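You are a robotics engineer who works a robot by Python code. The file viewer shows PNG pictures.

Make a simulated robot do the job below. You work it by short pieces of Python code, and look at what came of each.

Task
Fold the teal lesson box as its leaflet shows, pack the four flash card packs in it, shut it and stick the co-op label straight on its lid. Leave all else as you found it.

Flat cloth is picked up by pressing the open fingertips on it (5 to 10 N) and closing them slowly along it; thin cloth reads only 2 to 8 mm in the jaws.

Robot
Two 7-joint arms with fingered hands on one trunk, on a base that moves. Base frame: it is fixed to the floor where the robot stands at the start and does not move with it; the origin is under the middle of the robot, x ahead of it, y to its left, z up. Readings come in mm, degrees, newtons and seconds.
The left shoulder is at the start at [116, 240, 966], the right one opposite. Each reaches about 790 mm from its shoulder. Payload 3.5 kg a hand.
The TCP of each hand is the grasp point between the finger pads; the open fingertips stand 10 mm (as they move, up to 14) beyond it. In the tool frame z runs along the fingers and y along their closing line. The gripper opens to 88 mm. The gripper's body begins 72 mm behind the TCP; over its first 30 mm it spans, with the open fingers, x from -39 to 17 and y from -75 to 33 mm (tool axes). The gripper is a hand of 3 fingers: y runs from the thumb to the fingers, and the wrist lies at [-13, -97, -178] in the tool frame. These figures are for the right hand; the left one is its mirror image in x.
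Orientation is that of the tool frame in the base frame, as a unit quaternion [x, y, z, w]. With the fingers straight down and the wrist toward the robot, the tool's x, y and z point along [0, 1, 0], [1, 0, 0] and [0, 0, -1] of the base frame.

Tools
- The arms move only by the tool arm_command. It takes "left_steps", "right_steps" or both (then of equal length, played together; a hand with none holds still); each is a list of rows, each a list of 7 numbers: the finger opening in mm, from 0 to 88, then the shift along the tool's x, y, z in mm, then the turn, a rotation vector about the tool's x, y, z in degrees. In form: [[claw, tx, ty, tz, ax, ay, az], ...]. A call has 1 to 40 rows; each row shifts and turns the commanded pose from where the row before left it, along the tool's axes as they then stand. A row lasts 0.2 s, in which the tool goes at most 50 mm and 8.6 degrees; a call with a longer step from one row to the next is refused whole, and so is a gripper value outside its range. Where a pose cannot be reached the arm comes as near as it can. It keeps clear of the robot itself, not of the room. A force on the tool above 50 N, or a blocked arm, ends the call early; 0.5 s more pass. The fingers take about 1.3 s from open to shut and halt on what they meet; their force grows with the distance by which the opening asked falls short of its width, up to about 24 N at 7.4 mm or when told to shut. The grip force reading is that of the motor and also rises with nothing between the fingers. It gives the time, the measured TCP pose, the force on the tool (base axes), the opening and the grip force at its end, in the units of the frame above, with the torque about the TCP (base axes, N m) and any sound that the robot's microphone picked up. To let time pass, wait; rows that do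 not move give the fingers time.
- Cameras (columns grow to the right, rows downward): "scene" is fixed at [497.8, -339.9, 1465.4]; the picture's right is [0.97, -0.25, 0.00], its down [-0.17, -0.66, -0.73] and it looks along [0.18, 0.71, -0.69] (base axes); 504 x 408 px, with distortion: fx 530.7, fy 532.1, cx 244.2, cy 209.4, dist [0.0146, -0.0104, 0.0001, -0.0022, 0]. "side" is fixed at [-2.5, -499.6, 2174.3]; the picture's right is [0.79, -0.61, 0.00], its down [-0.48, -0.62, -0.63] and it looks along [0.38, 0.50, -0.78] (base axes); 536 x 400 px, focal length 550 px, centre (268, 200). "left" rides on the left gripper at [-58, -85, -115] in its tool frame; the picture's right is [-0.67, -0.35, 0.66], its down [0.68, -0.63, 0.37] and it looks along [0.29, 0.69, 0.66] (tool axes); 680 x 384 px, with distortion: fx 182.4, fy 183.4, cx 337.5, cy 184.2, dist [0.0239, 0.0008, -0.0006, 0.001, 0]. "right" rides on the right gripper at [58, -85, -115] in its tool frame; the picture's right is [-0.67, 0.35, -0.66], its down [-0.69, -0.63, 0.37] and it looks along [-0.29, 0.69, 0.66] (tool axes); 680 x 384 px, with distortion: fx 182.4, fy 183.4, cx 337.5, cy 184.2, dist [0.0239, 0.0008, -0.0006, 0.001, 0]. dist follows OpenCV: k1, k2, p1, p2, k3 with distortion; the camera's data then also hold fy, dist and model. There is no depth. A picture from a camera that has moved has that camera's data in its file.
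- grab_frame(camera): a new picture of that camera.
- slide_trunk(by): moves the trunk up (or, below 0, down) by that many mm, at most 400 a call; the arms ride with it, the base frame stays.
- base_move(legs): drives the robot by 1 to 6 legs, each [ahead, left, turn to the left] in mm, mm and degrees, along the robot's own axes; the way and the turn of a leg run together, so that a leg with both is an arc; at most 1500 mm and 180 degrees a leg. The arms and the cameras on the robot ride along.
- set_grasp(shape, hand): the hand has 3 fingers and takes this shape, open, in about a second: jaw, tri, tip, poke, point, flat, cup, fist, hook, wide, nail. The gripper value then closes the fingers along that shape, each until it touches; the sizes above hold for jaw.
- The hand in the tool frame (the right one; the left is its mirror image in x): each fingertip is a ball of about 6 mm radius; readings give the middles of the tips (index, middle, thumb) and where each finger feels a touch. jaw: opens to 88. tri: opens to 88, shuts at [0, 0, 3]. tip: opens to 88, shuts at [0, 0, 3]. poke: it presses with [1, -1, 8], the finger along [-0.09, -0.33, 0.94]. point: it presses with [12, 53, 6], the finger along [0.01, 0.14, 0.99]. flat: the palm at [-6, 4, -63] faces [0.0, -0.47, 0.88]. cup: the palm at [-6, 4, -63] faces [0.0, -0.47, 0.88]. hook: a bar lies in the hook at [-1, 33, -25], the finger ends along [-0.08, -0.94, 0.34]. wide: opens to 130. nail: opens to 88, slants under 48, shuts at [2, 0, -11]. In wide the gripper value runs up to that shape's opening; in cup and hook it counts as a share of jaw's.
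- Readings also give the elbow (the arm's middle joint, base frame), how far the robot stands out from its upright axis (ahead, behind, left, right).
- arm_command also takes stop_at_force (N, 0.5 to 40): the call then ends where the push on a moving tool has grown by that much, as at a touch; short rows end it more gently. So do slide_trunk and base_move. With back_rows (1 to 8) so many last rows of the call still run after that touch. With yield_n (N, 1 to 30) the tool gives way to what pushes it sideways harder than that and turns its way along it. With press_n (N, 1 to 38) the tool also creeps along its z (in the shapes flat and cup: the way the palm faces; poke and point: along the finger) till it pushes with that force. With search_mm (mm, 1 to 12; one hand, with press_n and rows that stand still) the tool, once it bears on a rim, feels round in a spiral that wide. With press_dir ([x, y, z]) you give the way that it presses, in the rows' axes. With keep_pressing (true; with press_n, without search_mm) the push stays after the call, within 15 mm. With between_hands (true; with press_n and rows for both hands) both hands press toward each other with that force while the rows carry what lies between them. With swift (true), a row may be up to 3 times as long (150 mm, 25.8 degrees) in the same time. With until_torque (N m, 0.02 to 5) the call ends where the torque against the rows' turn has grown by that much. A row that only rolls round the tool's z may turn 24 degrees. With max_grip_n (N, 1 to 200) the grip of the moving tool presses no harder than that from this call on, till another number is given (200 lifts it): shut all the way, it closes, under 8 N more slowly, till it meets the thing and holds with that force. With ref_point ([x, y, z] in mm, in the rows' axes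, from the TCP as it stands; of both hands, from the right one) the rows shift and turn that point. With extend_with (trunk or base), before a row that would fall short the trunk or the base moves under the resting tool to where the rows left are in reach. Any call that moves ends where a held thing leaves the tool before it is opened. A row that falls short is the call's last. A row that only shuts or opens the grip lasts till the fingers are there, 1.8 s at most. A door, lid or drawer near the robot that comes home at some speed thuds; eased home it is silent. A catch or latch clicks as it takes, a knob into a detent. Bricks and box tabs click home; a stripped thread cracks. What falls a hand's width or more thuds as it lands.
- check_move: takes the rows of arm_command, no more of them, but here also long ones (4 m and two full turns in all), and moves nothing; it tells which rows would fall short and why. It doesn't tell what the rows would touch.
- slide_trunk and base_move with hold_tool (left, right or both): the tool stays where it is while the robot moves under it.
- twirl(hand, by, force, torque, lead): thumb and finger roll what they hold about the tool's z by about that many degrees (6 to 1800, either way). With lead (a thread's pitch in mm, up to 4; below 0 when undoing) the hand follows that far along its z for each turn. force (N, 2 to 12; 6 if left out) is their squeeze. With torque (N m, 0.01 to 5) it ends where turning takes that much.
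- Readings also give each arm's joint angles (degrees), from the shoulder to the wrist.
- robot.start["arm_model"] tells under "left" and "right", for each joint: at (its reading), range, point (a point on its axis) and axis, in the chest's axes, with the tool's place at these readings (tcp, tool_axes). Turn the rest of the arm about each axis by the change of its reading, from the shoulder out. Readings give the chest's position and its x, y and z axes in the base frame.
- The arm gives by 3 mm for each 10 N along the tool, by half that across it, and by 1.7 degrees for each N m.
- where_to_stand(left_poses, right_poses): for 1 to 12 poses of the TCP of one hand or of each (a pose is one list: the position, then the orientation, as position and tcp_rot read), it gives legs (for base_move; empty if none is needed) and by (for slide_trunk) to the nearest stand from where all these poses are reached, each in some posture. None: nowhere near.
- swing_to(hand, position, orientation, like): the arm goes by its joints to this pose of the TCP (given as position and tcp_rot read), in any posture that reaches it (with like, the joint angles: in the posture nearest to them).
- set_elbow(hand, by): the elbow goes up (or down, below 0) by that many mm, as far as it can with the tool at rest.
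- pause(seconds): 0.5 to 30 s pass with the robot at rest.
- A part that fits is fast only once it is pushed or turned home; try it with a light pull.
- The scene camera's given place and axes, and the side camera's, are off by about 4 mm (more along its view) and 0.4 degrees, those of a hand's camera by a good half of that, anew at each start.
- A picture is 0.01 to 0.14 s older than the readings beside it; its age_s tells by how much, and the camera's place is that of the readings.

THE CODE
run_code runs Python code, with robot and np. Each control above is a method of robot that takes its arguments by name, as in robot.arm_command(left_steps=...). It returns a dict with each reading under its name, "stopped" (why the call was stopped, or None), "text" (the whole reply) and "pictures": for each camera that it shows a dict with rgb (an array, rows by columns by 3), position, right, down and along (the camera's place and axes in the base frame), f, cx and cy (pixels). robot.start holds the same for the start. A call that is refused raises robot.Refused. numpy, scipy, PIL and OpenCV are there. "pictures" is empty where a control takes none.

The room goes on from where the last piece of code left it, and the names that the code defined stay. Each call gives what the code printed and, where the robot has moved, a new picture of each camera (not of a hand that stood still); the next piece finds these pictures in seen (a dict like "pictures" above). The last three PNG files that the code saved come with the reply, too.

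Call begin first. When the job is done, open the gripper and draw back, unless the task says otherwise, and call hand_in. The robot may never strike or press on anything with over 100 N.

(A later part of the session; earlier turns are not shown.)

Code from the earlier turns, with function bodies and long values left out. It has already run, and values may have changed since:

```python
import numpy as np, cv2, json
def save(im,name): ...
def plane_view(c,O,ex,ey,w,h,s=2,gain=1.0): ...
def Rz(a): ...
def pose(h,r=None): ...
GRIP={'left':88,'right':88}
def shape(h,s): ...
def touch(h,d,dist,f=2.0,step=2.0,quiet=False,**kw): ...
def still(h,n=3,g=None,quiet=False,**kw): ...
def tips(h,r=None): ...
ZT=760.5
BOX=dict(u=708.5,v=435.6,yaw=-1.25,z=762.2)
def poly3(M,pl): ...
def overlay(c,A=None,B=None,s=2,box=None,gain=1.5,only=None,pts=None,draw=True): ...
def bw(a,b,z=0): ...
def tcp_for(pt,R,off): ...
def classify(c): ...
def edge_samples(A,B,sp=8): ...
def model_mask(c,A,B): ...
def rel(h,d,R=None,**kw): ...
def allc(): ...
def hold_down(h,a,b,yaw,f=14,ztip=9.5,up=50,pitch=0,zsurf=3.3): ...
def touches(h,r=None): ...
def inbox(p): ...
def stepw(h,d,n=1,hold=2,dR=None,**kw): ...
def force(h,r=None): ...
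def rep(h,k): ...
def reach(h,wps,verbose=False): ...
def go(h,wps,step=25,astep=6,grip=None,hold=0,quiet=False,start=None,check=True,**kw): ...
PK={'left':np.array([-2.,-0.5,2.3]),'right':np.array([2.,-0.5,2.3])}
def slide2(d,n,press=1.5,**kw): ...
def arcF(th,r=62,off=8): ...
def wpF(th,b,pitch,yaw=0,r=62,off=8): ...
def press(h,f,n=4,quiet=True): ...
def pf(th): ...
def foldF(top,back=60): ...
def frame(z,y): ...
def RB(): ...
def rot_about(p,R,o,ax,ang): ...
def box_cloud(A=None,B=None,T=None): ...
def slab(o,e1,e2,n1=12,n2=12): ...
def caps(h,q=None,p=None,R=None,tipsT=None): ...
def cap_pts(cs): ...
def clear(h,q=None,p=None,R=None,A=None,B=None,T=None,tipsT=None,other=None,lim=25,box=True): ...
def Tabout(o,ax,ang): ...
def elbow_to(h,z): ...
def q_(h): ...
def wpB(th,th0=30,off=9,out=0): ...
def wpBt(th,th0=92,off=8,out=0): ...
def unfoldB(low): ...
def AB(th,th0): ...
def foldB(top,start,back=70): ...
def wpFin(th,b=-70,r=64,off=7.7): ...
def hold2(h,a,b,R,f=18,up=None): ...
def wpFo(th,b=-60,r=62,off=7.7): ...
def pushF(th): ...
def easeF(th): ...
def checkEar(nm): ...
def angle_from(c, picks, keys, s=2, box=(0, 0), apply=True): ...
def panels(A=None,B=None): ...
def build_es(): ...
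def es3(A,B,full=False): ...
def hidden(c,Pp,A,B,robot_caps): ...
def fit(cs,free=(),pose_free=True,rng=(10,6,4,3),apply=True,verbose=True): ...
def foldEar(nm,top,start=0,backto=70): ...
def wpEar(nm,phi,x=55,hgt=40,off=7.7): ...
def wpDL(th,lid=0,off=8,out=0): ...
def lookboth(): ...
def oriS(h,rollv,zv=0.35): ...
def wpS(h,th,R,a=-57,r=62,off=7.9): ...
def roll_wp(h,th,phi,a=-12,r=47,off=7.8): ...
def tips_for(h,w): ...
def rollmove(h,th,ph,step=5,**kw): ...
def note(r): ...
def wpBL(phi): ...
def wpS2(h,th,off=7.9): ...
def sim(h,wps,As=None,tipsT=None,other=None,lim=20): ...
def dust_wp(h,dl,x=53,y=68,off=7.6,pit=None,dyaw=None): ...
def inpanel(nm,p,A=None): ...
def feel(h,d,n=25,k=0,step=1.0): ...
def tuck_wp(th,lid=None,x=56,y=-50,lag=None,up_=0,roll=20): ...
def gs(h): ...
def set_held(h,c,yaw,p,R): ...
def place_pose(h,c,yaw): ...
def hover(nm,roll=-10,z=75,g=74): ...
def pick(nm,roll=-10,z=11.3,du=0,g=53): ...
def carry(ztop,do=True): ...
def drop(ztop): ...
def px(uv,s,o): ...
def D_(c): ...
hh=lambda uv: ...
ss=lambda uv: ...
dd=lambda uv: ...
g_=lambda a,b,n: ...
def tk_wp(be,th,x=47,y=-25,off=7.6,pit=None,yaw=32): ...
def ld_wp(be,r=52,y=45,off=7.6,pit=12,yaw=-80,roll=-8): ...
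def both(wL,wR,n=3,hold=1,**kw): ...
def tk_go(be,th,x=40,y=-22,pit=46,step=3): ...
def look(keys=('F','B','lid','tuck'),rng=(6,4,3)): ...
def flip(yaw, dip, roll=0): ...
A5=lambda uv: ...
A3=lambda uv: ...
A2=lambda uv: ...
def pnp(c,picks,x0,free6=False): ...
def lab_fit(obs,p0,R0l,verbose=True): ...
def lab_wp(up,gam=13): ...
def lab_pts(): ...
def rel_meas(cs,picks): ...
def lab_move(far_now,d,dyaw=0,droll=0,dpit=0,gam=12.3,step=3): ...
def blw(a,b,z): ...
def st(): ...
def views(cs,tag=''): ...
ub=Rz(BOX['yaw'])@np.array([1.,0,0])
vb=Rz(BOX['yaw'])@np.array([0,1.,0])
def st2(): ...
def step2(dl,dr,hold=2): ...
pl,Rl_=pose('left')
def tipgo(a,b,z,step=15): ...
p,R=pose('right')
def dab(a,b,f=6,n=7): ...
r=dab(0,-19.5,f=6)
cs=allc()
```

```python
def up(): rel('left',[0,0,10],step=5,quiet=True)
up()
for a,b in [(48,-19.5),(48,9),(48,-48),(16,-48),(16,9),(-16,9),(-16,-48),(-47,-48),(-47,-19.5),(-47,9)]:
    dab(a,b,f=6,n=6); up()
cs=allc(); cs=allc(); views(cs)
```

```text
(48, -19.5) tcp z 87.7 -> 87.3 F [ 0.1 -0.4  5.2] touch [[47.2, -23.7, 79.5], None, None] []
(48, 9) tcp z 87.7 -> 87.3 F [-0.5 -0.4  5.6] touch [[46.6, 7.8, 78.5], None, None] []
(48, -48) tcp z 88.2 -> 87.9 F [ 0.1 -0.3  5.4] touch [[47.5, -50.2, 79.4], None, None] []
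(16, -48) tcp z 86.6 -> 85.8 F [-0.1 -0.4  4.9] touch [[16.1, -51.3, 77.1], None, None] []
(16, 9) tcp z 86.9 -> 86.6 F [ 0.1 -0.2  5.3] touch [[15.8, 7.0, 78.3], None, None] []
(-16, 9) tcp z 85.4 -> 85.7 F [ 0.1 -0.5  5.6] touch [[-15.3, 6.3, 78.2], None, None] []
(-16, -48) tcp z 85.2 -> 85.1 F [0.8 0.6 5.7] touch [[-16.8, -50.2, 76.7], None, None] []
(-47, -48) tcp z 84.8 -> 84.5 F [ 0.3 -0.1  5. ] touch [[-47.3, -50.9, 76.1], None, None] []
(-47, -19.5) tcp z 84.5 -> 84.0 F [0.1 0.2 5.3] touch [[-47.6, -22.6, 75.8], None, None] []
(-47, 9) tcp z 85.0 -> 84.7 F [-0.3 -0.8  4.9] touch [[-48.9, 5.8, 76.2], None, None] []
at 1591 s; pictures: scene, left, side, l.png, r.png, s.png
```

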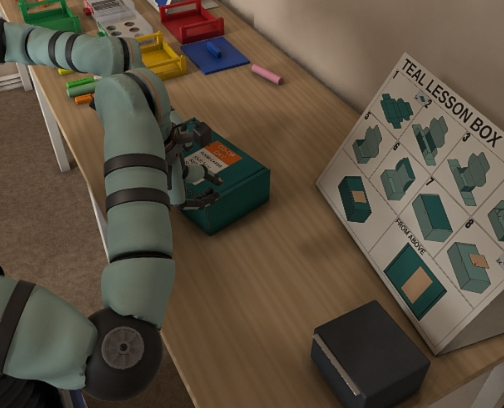

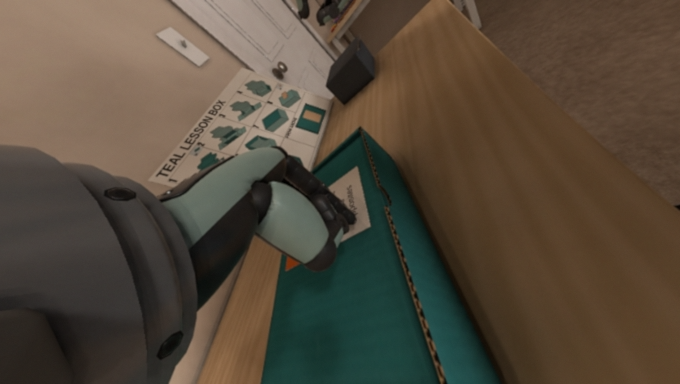

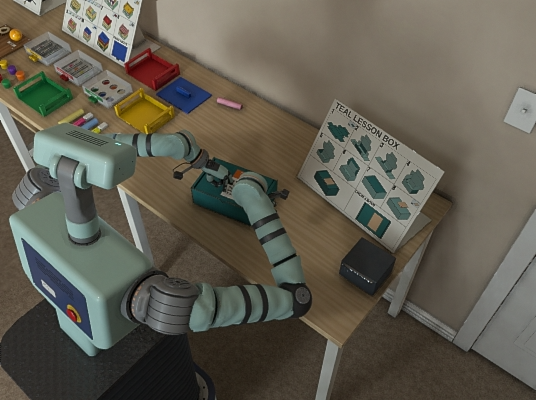

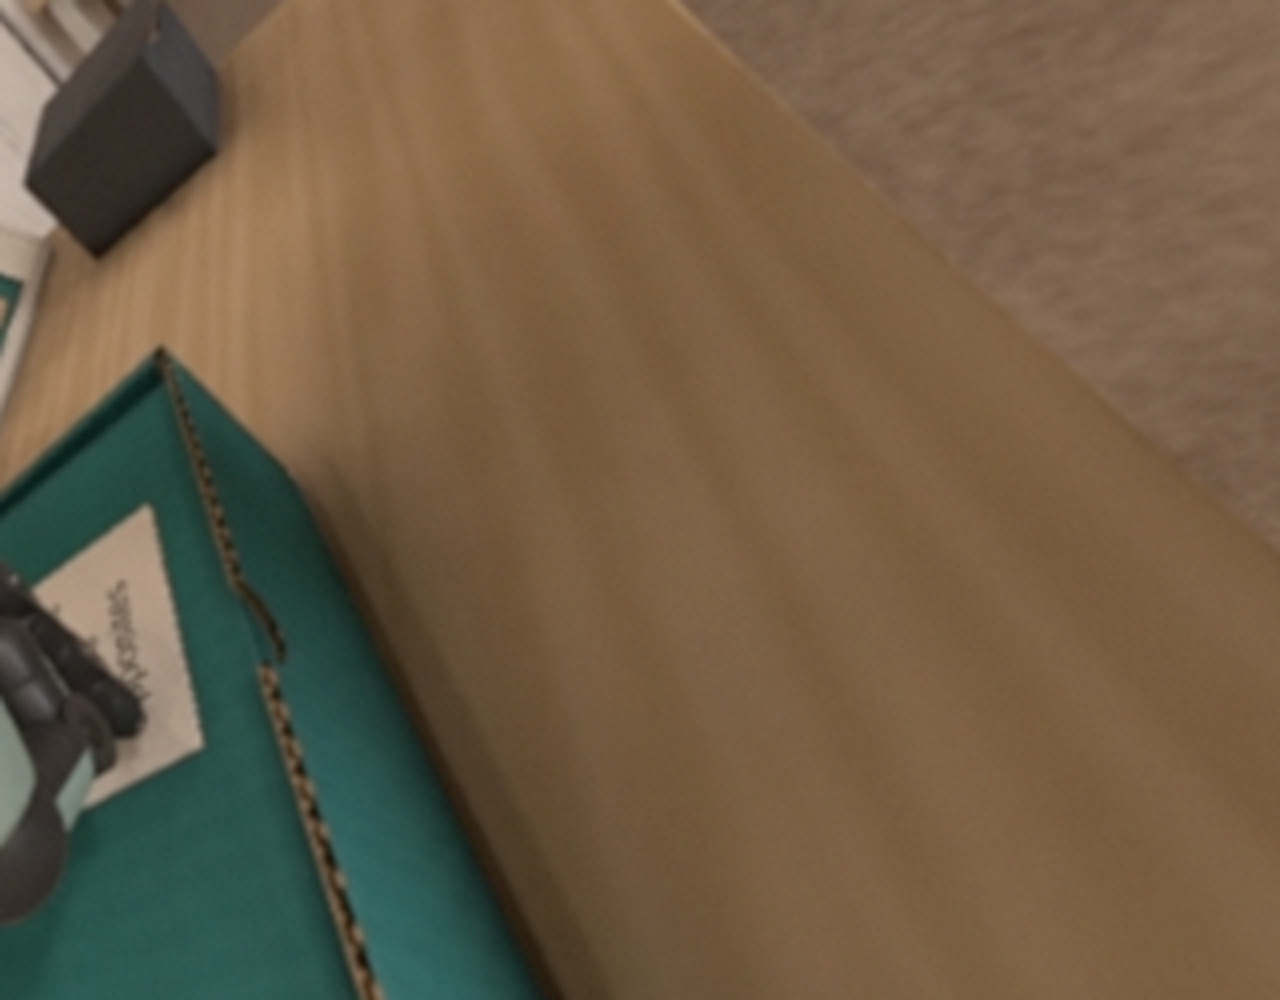

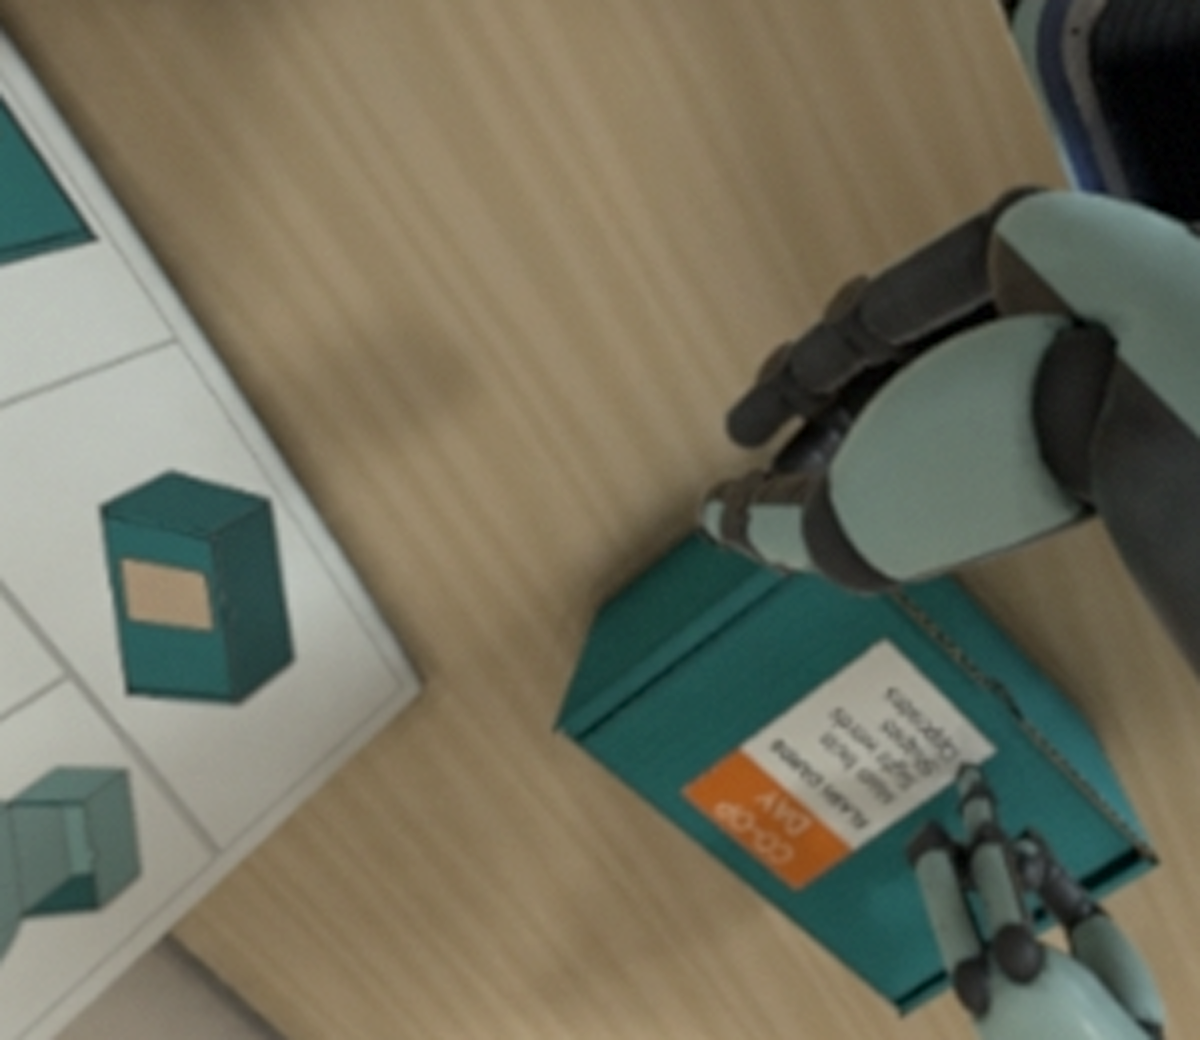

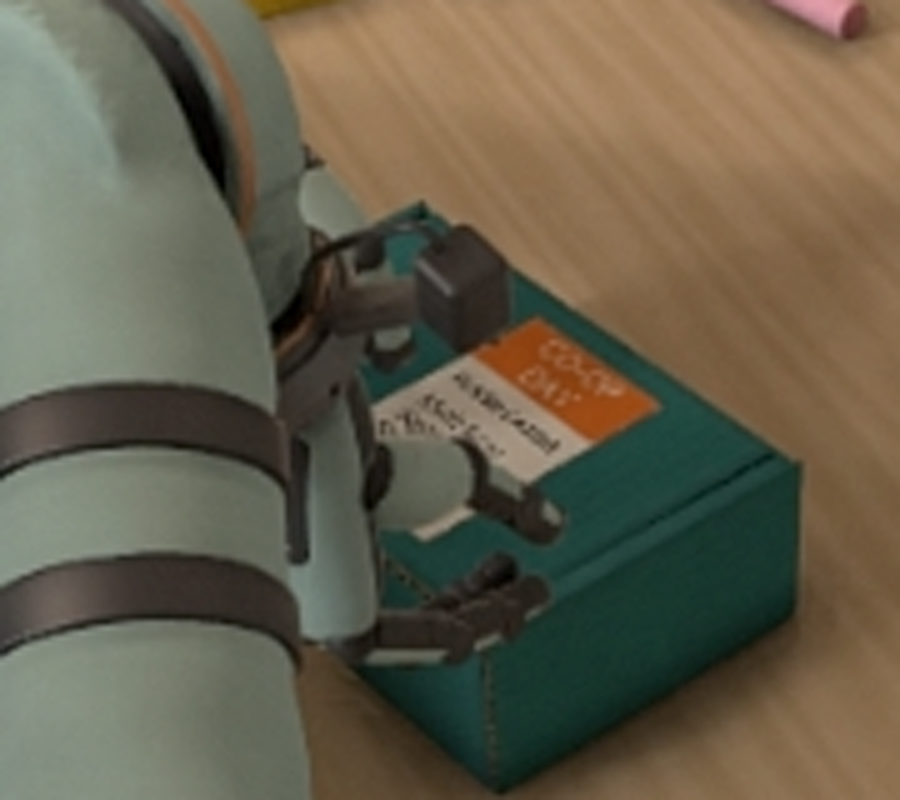

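```python
dab(0,-19.5,f=10,n=10)
p,R=pose('left')
still('left',7,press_n=1.5,press_dir=[float(x) for x in R.T@np.array([0,0,-1.])],quiet=True); print(force('left'))
c0=allc(); c0=allc()
p0=pose('left')[0]
for i in range(4):
    g=float(GRIP['left']);p,R=pose('left')
    r=note(robot.arm_command(left_steps=[[g]+[float(x) for x in R.T@(ub*1.0)]+[0,0,0]]+[[g,0,0,0,0,0,0]]*2,press_n=1.5,press_dir=[float(x) for x in R.T@np.array([0,0,-1.])]))
    print((Rz(-BOX['yaw'])@(pose('left')[0]-p0)).round(1),force('left').round(1))
c1=allc(); c1=allc()
def rg(a,b,box,s):
    A=overlay(a,s=s,box=box,draw=False,gain=1.4).astype(float).mean(2);B=overlay(b,s=s,box=box,draw=False,gain=1.4).astype(float).mean(2)
    return np.stack([A,B,B],2).astype(np.uint8)
save(rg(c0[0],c1[0],(280,80,520,330),4),'l.png');save(rg(c0[1],c1[1],(260,215,450,365),6),'r.png');save(rg(c0[2],c1[2],(150,110,290,240),6),'s.png')
```

```text
(0, -19.5) tcp z 87.1 -> 86.1 F [ 1.4 -0.4  8.9] touch [[-0.3, -23.6, 78.0], None, None] []
[-0.4 -0.2  3. ]
[ 0.6 -0.3  1.6] [-0.9 -0.   1.8]
[ 2.7 -1.2  1.1] [-0.9 -0.3  1.8]
[ 3.  -0.4  2.1] [-0.1 -1.   2.2]
[ 4.  -0.1  1.1] [-0.2 -0.3  1.2]
at 1602 s; pictures: scene, left, side, l.png, r.png, s.png
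```

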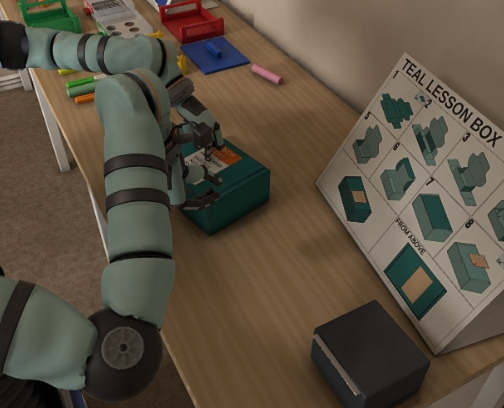

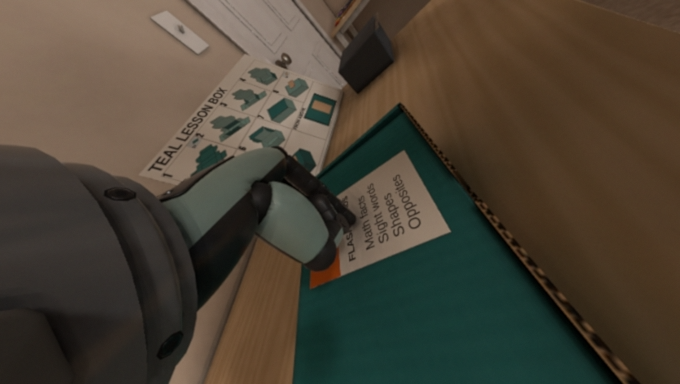

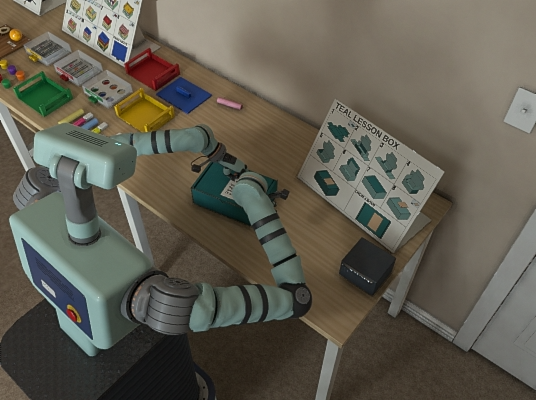

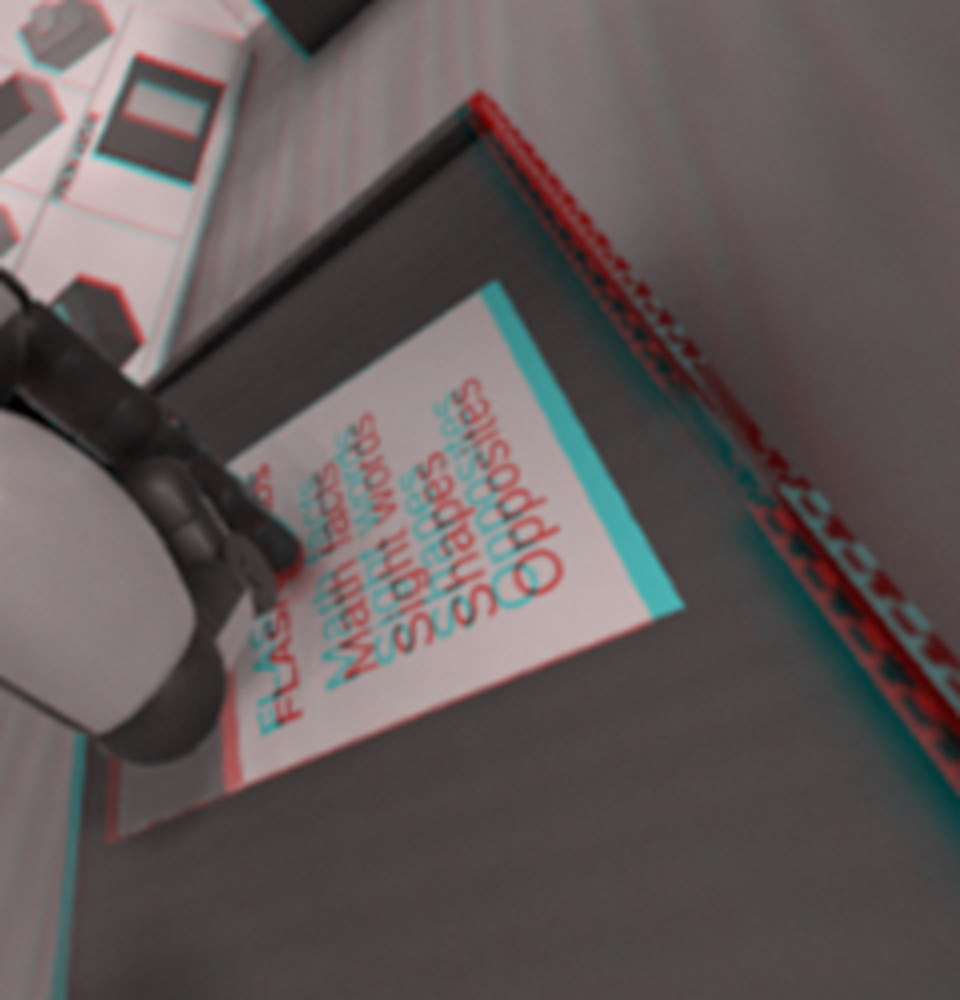

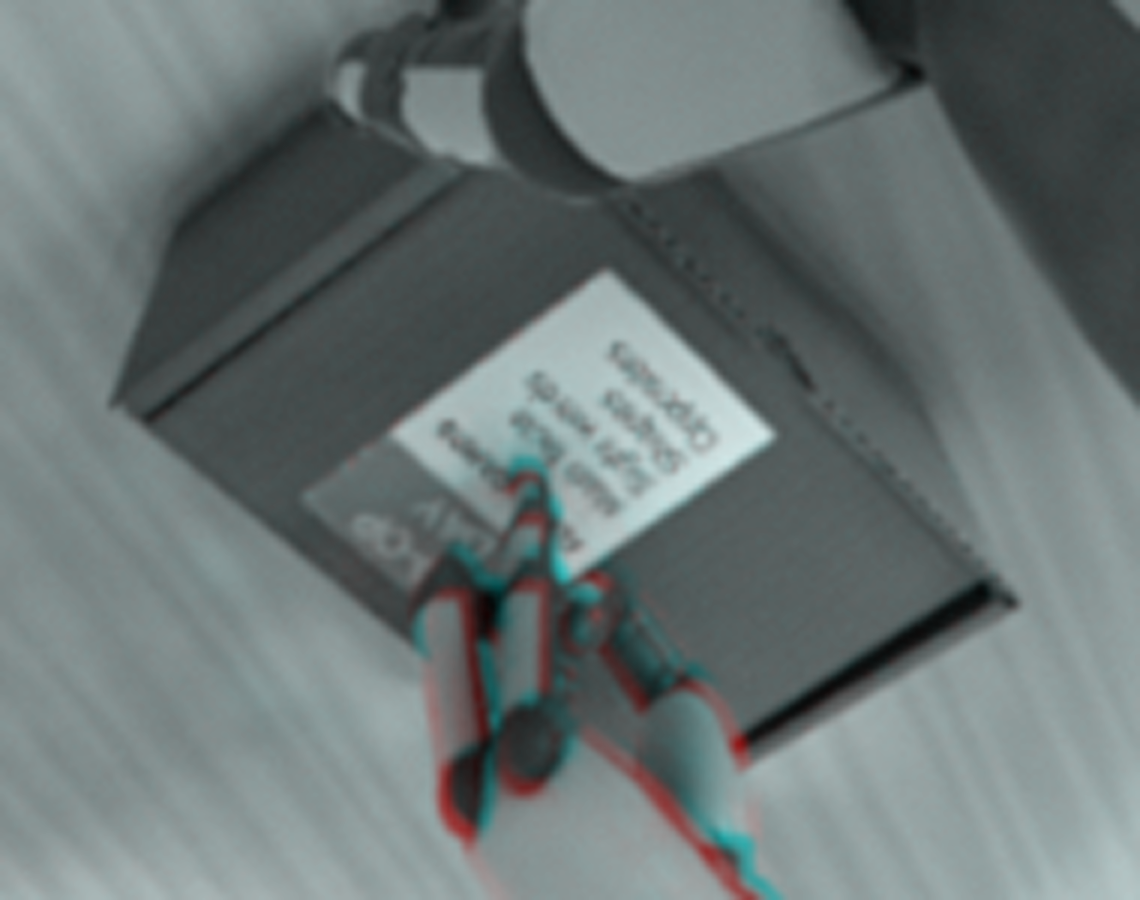

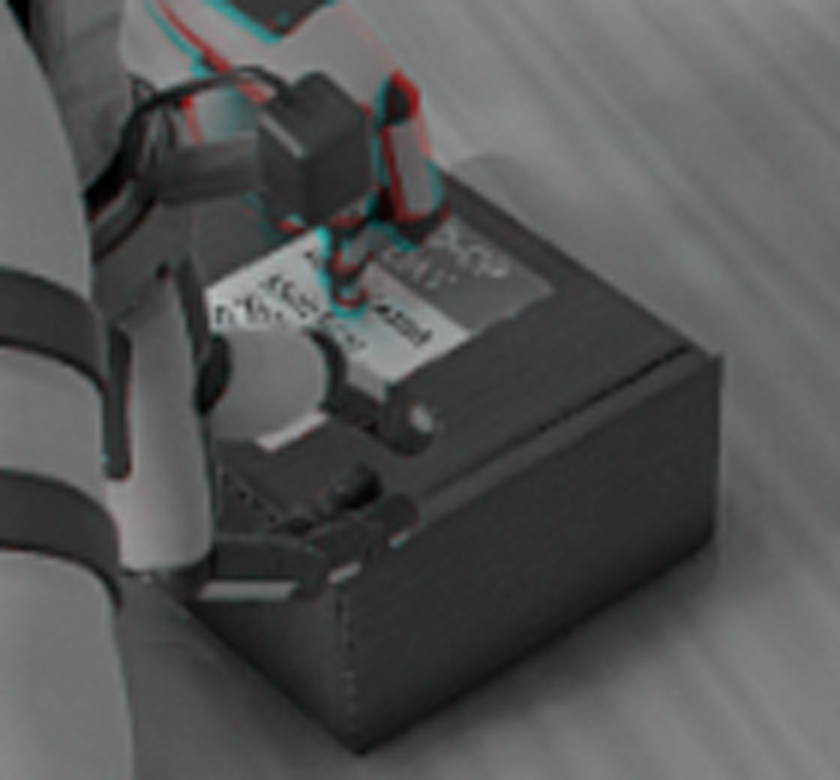

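```python
up()
dab(20,32,f=2,n=4)
c0=allc(); c0=allc()
p0=pose('left')[0]
for i in range(9):
    g=float(GRIP['left']);p,R=pose('left')
    r=note(robot.arm_command(left_steps=[[g]+[float(x) for x in R.T@(-vb*1.0)]+[0,0,0]]*2+[[g,0,0,0,0,0,0]]*1,press_n=2,press_dir=[float(x) for x in R.T@np.array([0,0,-1.])]))
    t=touches('left')[0]
    print((Rz(-BOX['yaw'])@(pose('left')[0]-p0)).round(1),force('left').round(1),None if t is None else inbox(t).round(1))
c1=allc(); c1=allc()
save(rg(c0[1],c1[1],(260,215,450,365),6),'r.png');save(rg(c0[2],c1[2],(150,110,290,240),6),'s.png')
```

```text
(20, 32) tcp z 86.0 -> 86.3 F [0.2 0.3 2.5] touch [[18.8, 29.6, 77.4], None, None] []
[ 1.4 -1.5  1.1] [-0.7  1.1  2.2] [20.1 27.  78.3]
[ 0.8 -3.3  0.2] [1.1 0.2 1. ] [19.  28.  77.4]
[ 0.5 -5.8 -1.8] [-1.   0.8  3.3] [17.5 26.3 77. ]
[ 0.  -9.4 -0.4] [ 0.7 -0.4  2.4] [19.3 19.7 77.9]
[  0.6 -10.   -0.5] [0.  0.  1.4] [17.3 24.1 77.9]
[  1.2 -11.2  -0.1] [0.6 1.8 1.7] [19.8 18.8 77.4]
[  1.2 -14.2  -0.4] [-1.   1.6  0.8] [19.4 16.7 78.2]
[ -0.2 -15.5   0. ] [-0.8  2.8  2.5] [18.5 13.5 78.7]
[  2.3 -17.6  -0.3] [-1.2  1.9  3.2] [21.6  8.8 77.8]
at 1617 s; pictures: scene, left, side, r.png, s.png
```

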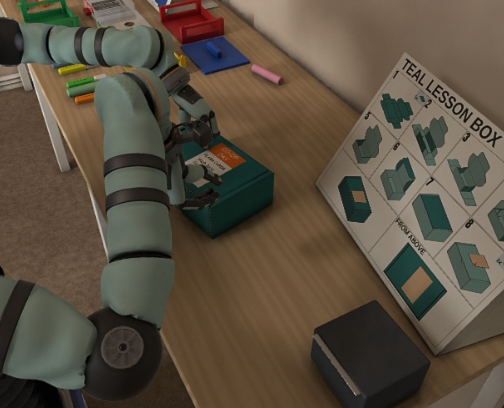

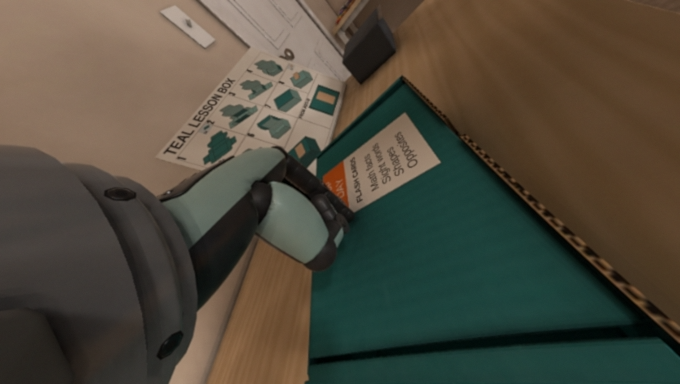

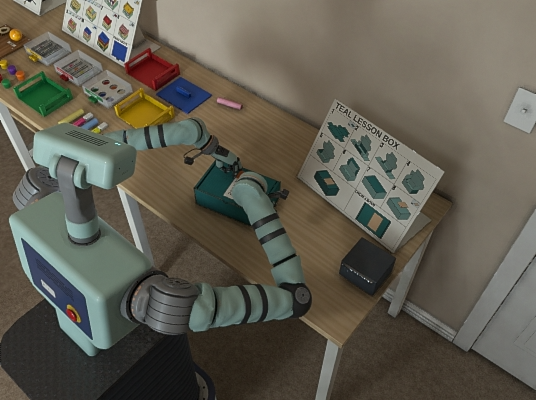

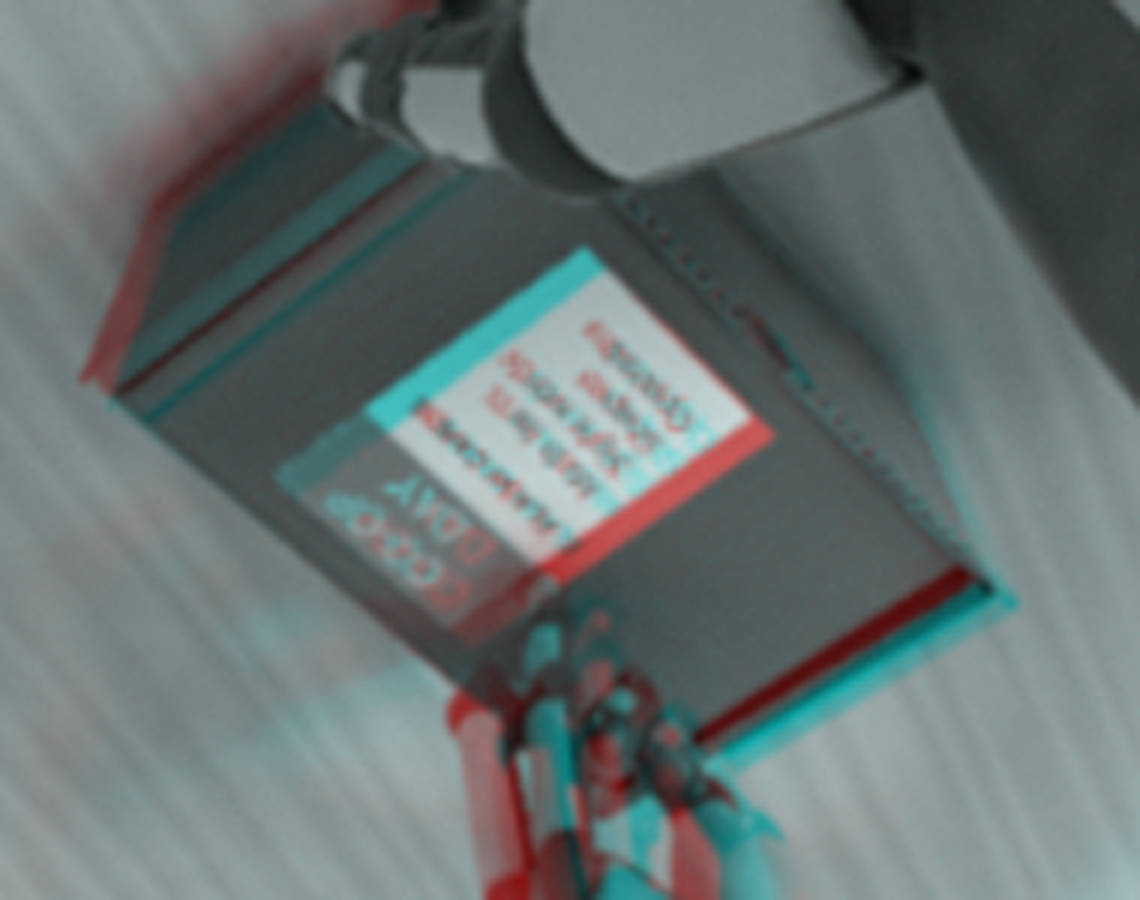

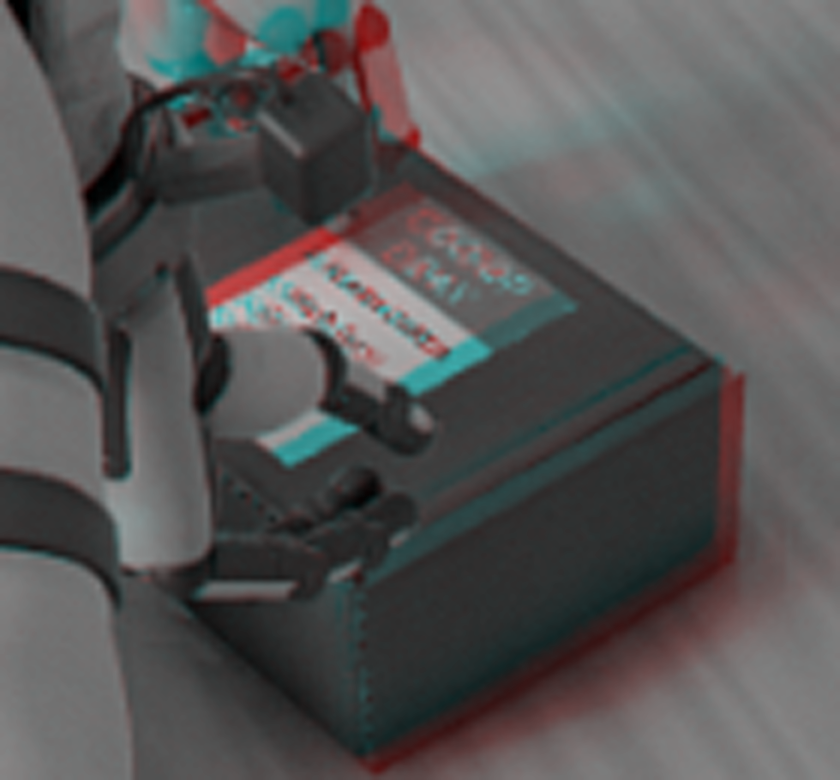

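```python
rel('left',[0,0,15],step=5,quiet=True)
p,R=pose('left')
go('left',[(p+ub*45+vb*30+[0,0,70],R)],step=20,quiet=True)
p,R=pose('right')
go('right',[(p+np.array([-10,-60,30.]),R)],step=20,quiet=True)
cs=allc(); cs=allc()
BOX['v']-=9.5; BOX['u']+=3.5
for c in cs[:3]:
    _,B2=fit([c],[],rng=(6,3,2),apply=False,verbose=True)
fit(cs[:3],[],rng=(6,3,2),apply=True,verbose=True); print(BOX)
ub=Rz(BOX['yaw'])@np.array([1.,0,0]); vb=Rz(BOX['yaw'])@np.array([0,1.,0])
ims=[]
for k in (0,2):
    im=plane_view(cs[k],bw(100,140,77.5),-vb,-ub,280,200,s=3,gain=1.3); ims.append(im)
save(np.vstack(ims),'top.png')
save(overlay(cs[0],s=2,draw=False,gain=1.3),'l.png')
save(overlay(cs[2],s=6,box=(130,100,300,250),draw=False,gain=1.3),'s.png')
```

```text
fit u 707.8(0.2) v 320.7(0.2) yaw 13.4(0.1) n [112] med 0.29
fit u 704.8(0.4) v 315.2(0.8) yaw 12.9(0.3) n [124] med 0.42
fit u 707.1(0.8) v 320.0(0.7) yaw 14.2(0.4) n [100] med 0.78
fit u 707.4(0.2) v 320.7(0.1) yaw 13.4(0.1) n [113, 109, 94] med 0.61
{'u': np.float64(707.4058302071375), 'v': np.float64(320.6939227714744), 'yaw': np.float64(13.37125778447095), 'z': 762.2}
at 1620 s; pictures: scene, right, left, side, top.png, l.png, s.png
```

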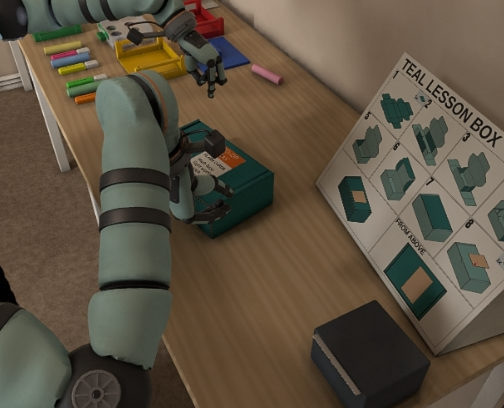

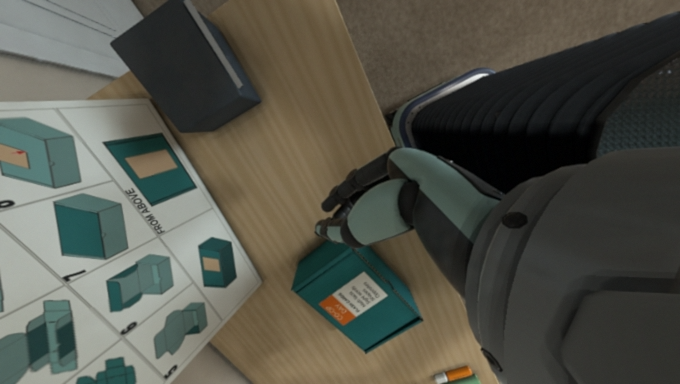

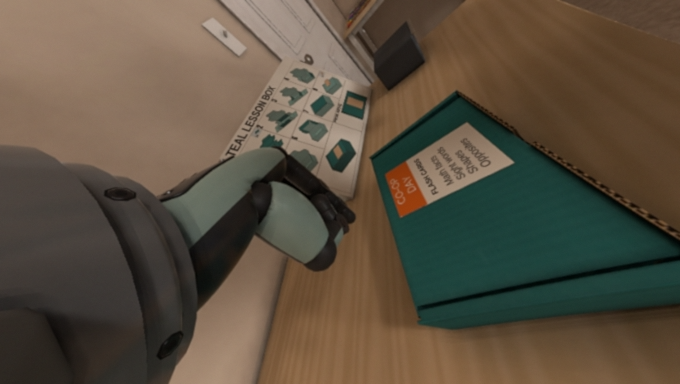

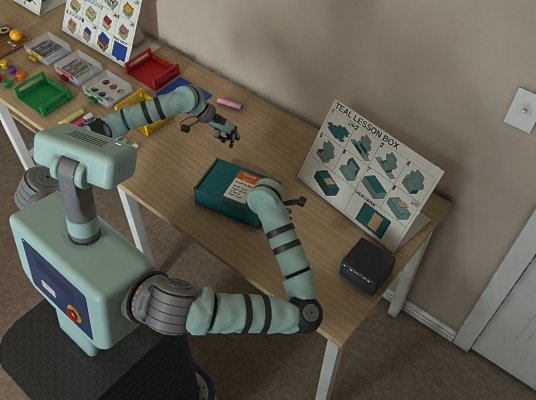

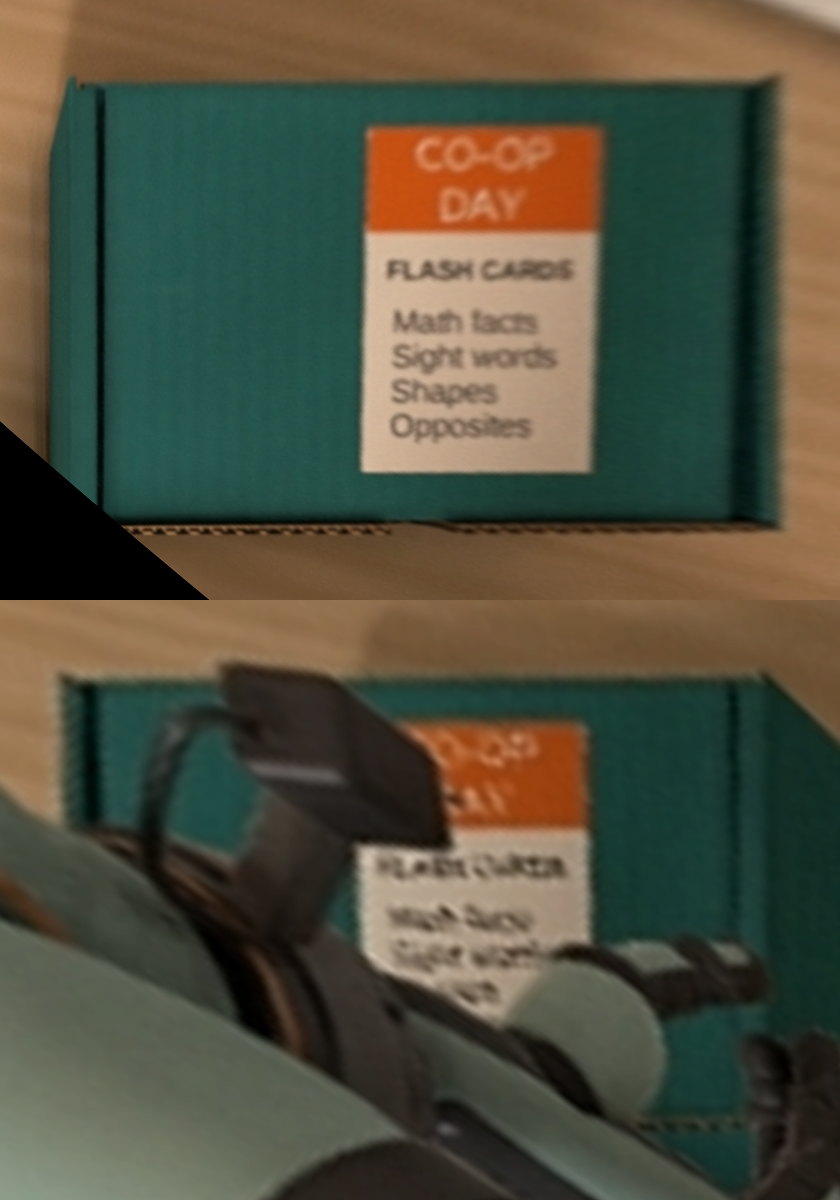

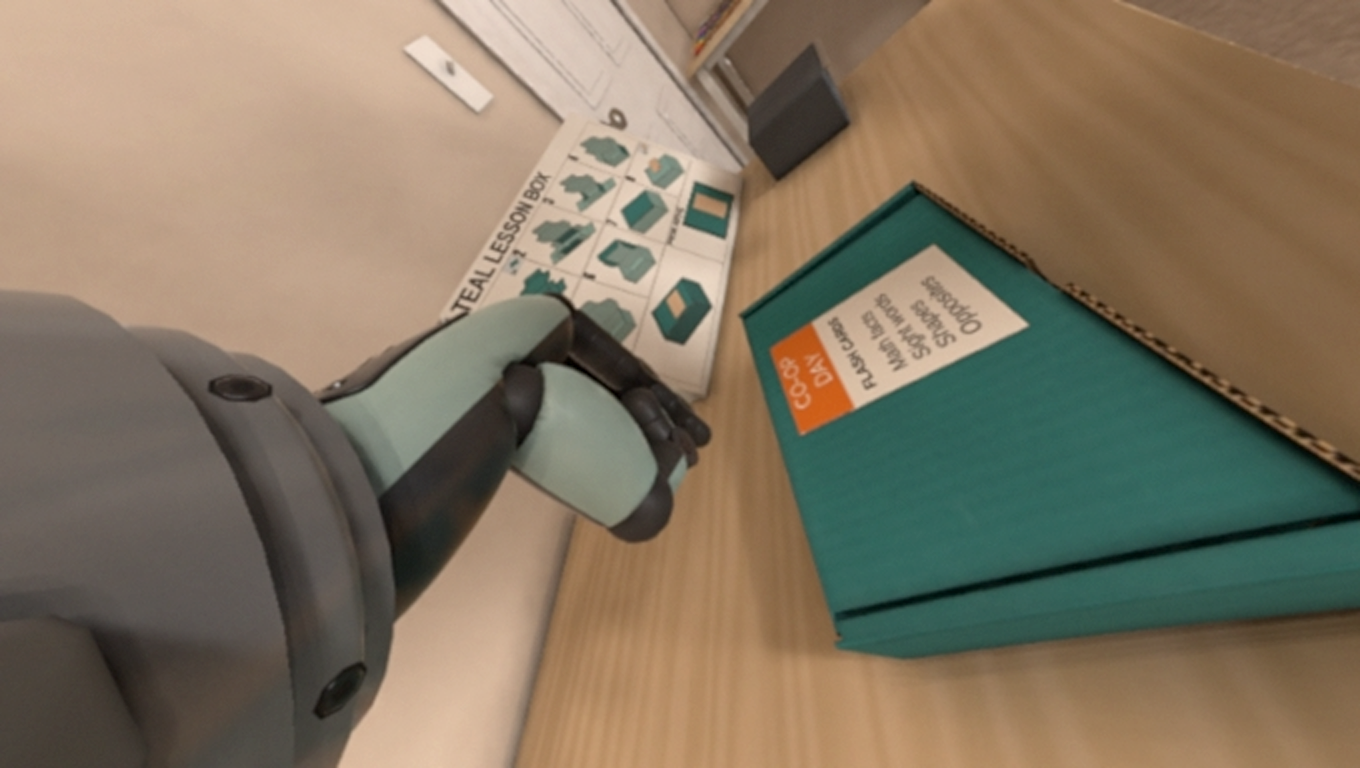

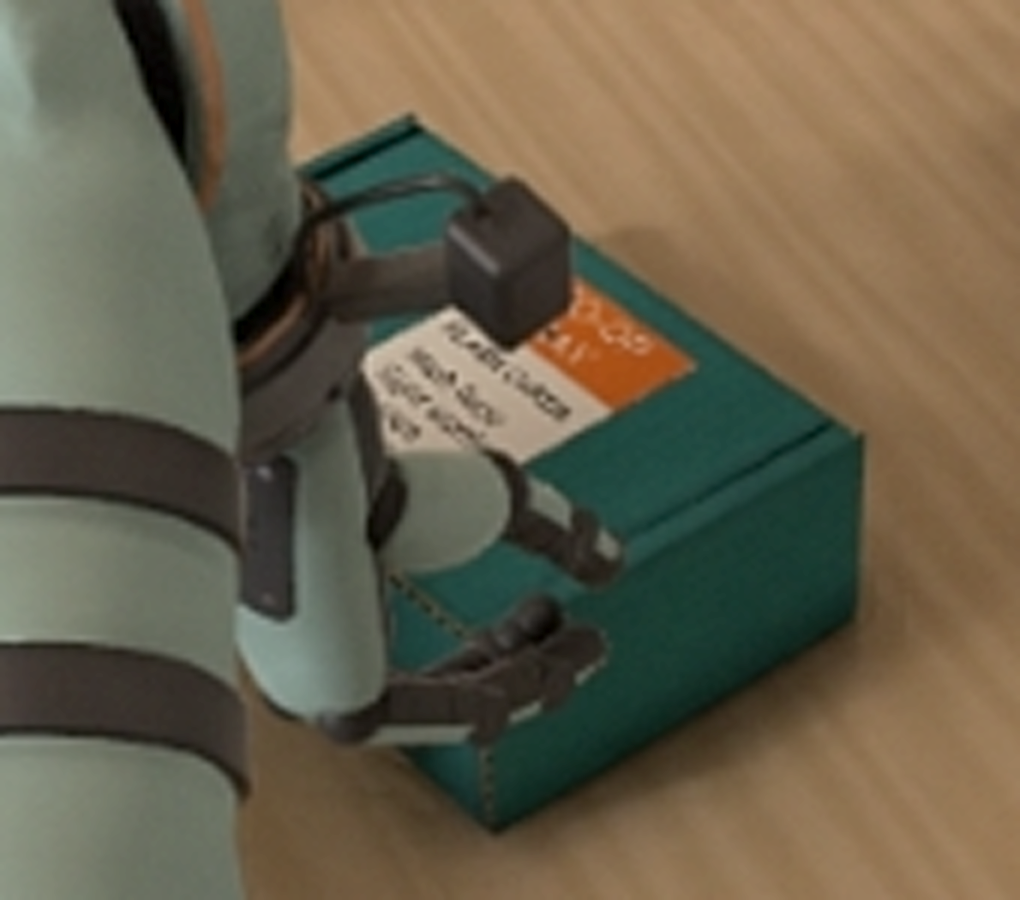

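```python
p,R=pose('left'); print(p-[0,0,ZT])
go('left',[(p+np.array([-40,30,70.]),R),(p+np.array([-170,90,110.]),R)],step=25,quiet=True)
shape('left','jaw'); 
p,R=pose('right'); print(p-[0,0,ZT])
wps=[(np.array([640,-20,ZT+250.]),R),(np.array([640,-110,ZT+270.]),R)]
print(reach('right',wps))
go('right',wps,step=25,quiet=True)
still('right',6,g=88,quiet=True); still('left',4,g=88,quiet=True)
print(pose('left')[0]-[0,0,ZT],pose('right')[0]-[0,0,ZT],q_('left'),q_('right'))
r=robot.pause(seconds=5)
cs=allc(); cs=allc()
s0=robot.start['pictures']
save(np.hstack([cv2.resize(s0['scene']['rgb'],None,fx=1.6,fy=1.6,interpolation=cv2.INTER_CUBIC),cv2.resize(cs[2]['rgb'],None,fx=1.6,fy=1.6,interpolation=cv2.INTER_CUBIC)]),'cmp1.png')
save(np.hstack([cv2.resize(s0['side']['rgb'],None,fx=1.6,fy=1.6,interpolation=cv2.INTER_CUBIC),cv2.resize(cs[3]['rgb'],None,fx=1.6,fy=1.6,interpolation=cv2.INTER_CUBIC)]),'cmp2.png')
A=s0['side']['rgb'].astype(float).mean(2);B=cs[3]['rgb'].astype(float).mean(2)
save(cv2.resize(np.clip(np.stack([A,B,B],2)*1.4,0,255).astype(np.uint8),None,fx=2.5,fy=2.5,interpolation=cv2.INTER_CUBIC),'cmp3.png')
```

```text
[757.4 390.3 170.6]
[[-3.9, 45.6, 3.0], [8.8, 47.4, 3.7], [0.0, -48.4, 2.0]] 81.5
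[632.7  58.5 216.8]
(np.float64(7.876455163427077e-13), array([  48.8,   82.9,  -18.8,  109.2,  118.2, -108.4, -125.6]))
[586.9 480.8 280.8] [ 638.1 -110.5  271. ] [ 55.   83.1 -26.7 114.7 129.2 -69.7   0.3] [  42.9   67.5   -0.9  110.   122.2 -134.4 -113.9]
at 1641 s; pictures: scene, right, left, side, cmp1.png, cmp2.png, cmp3.png
```

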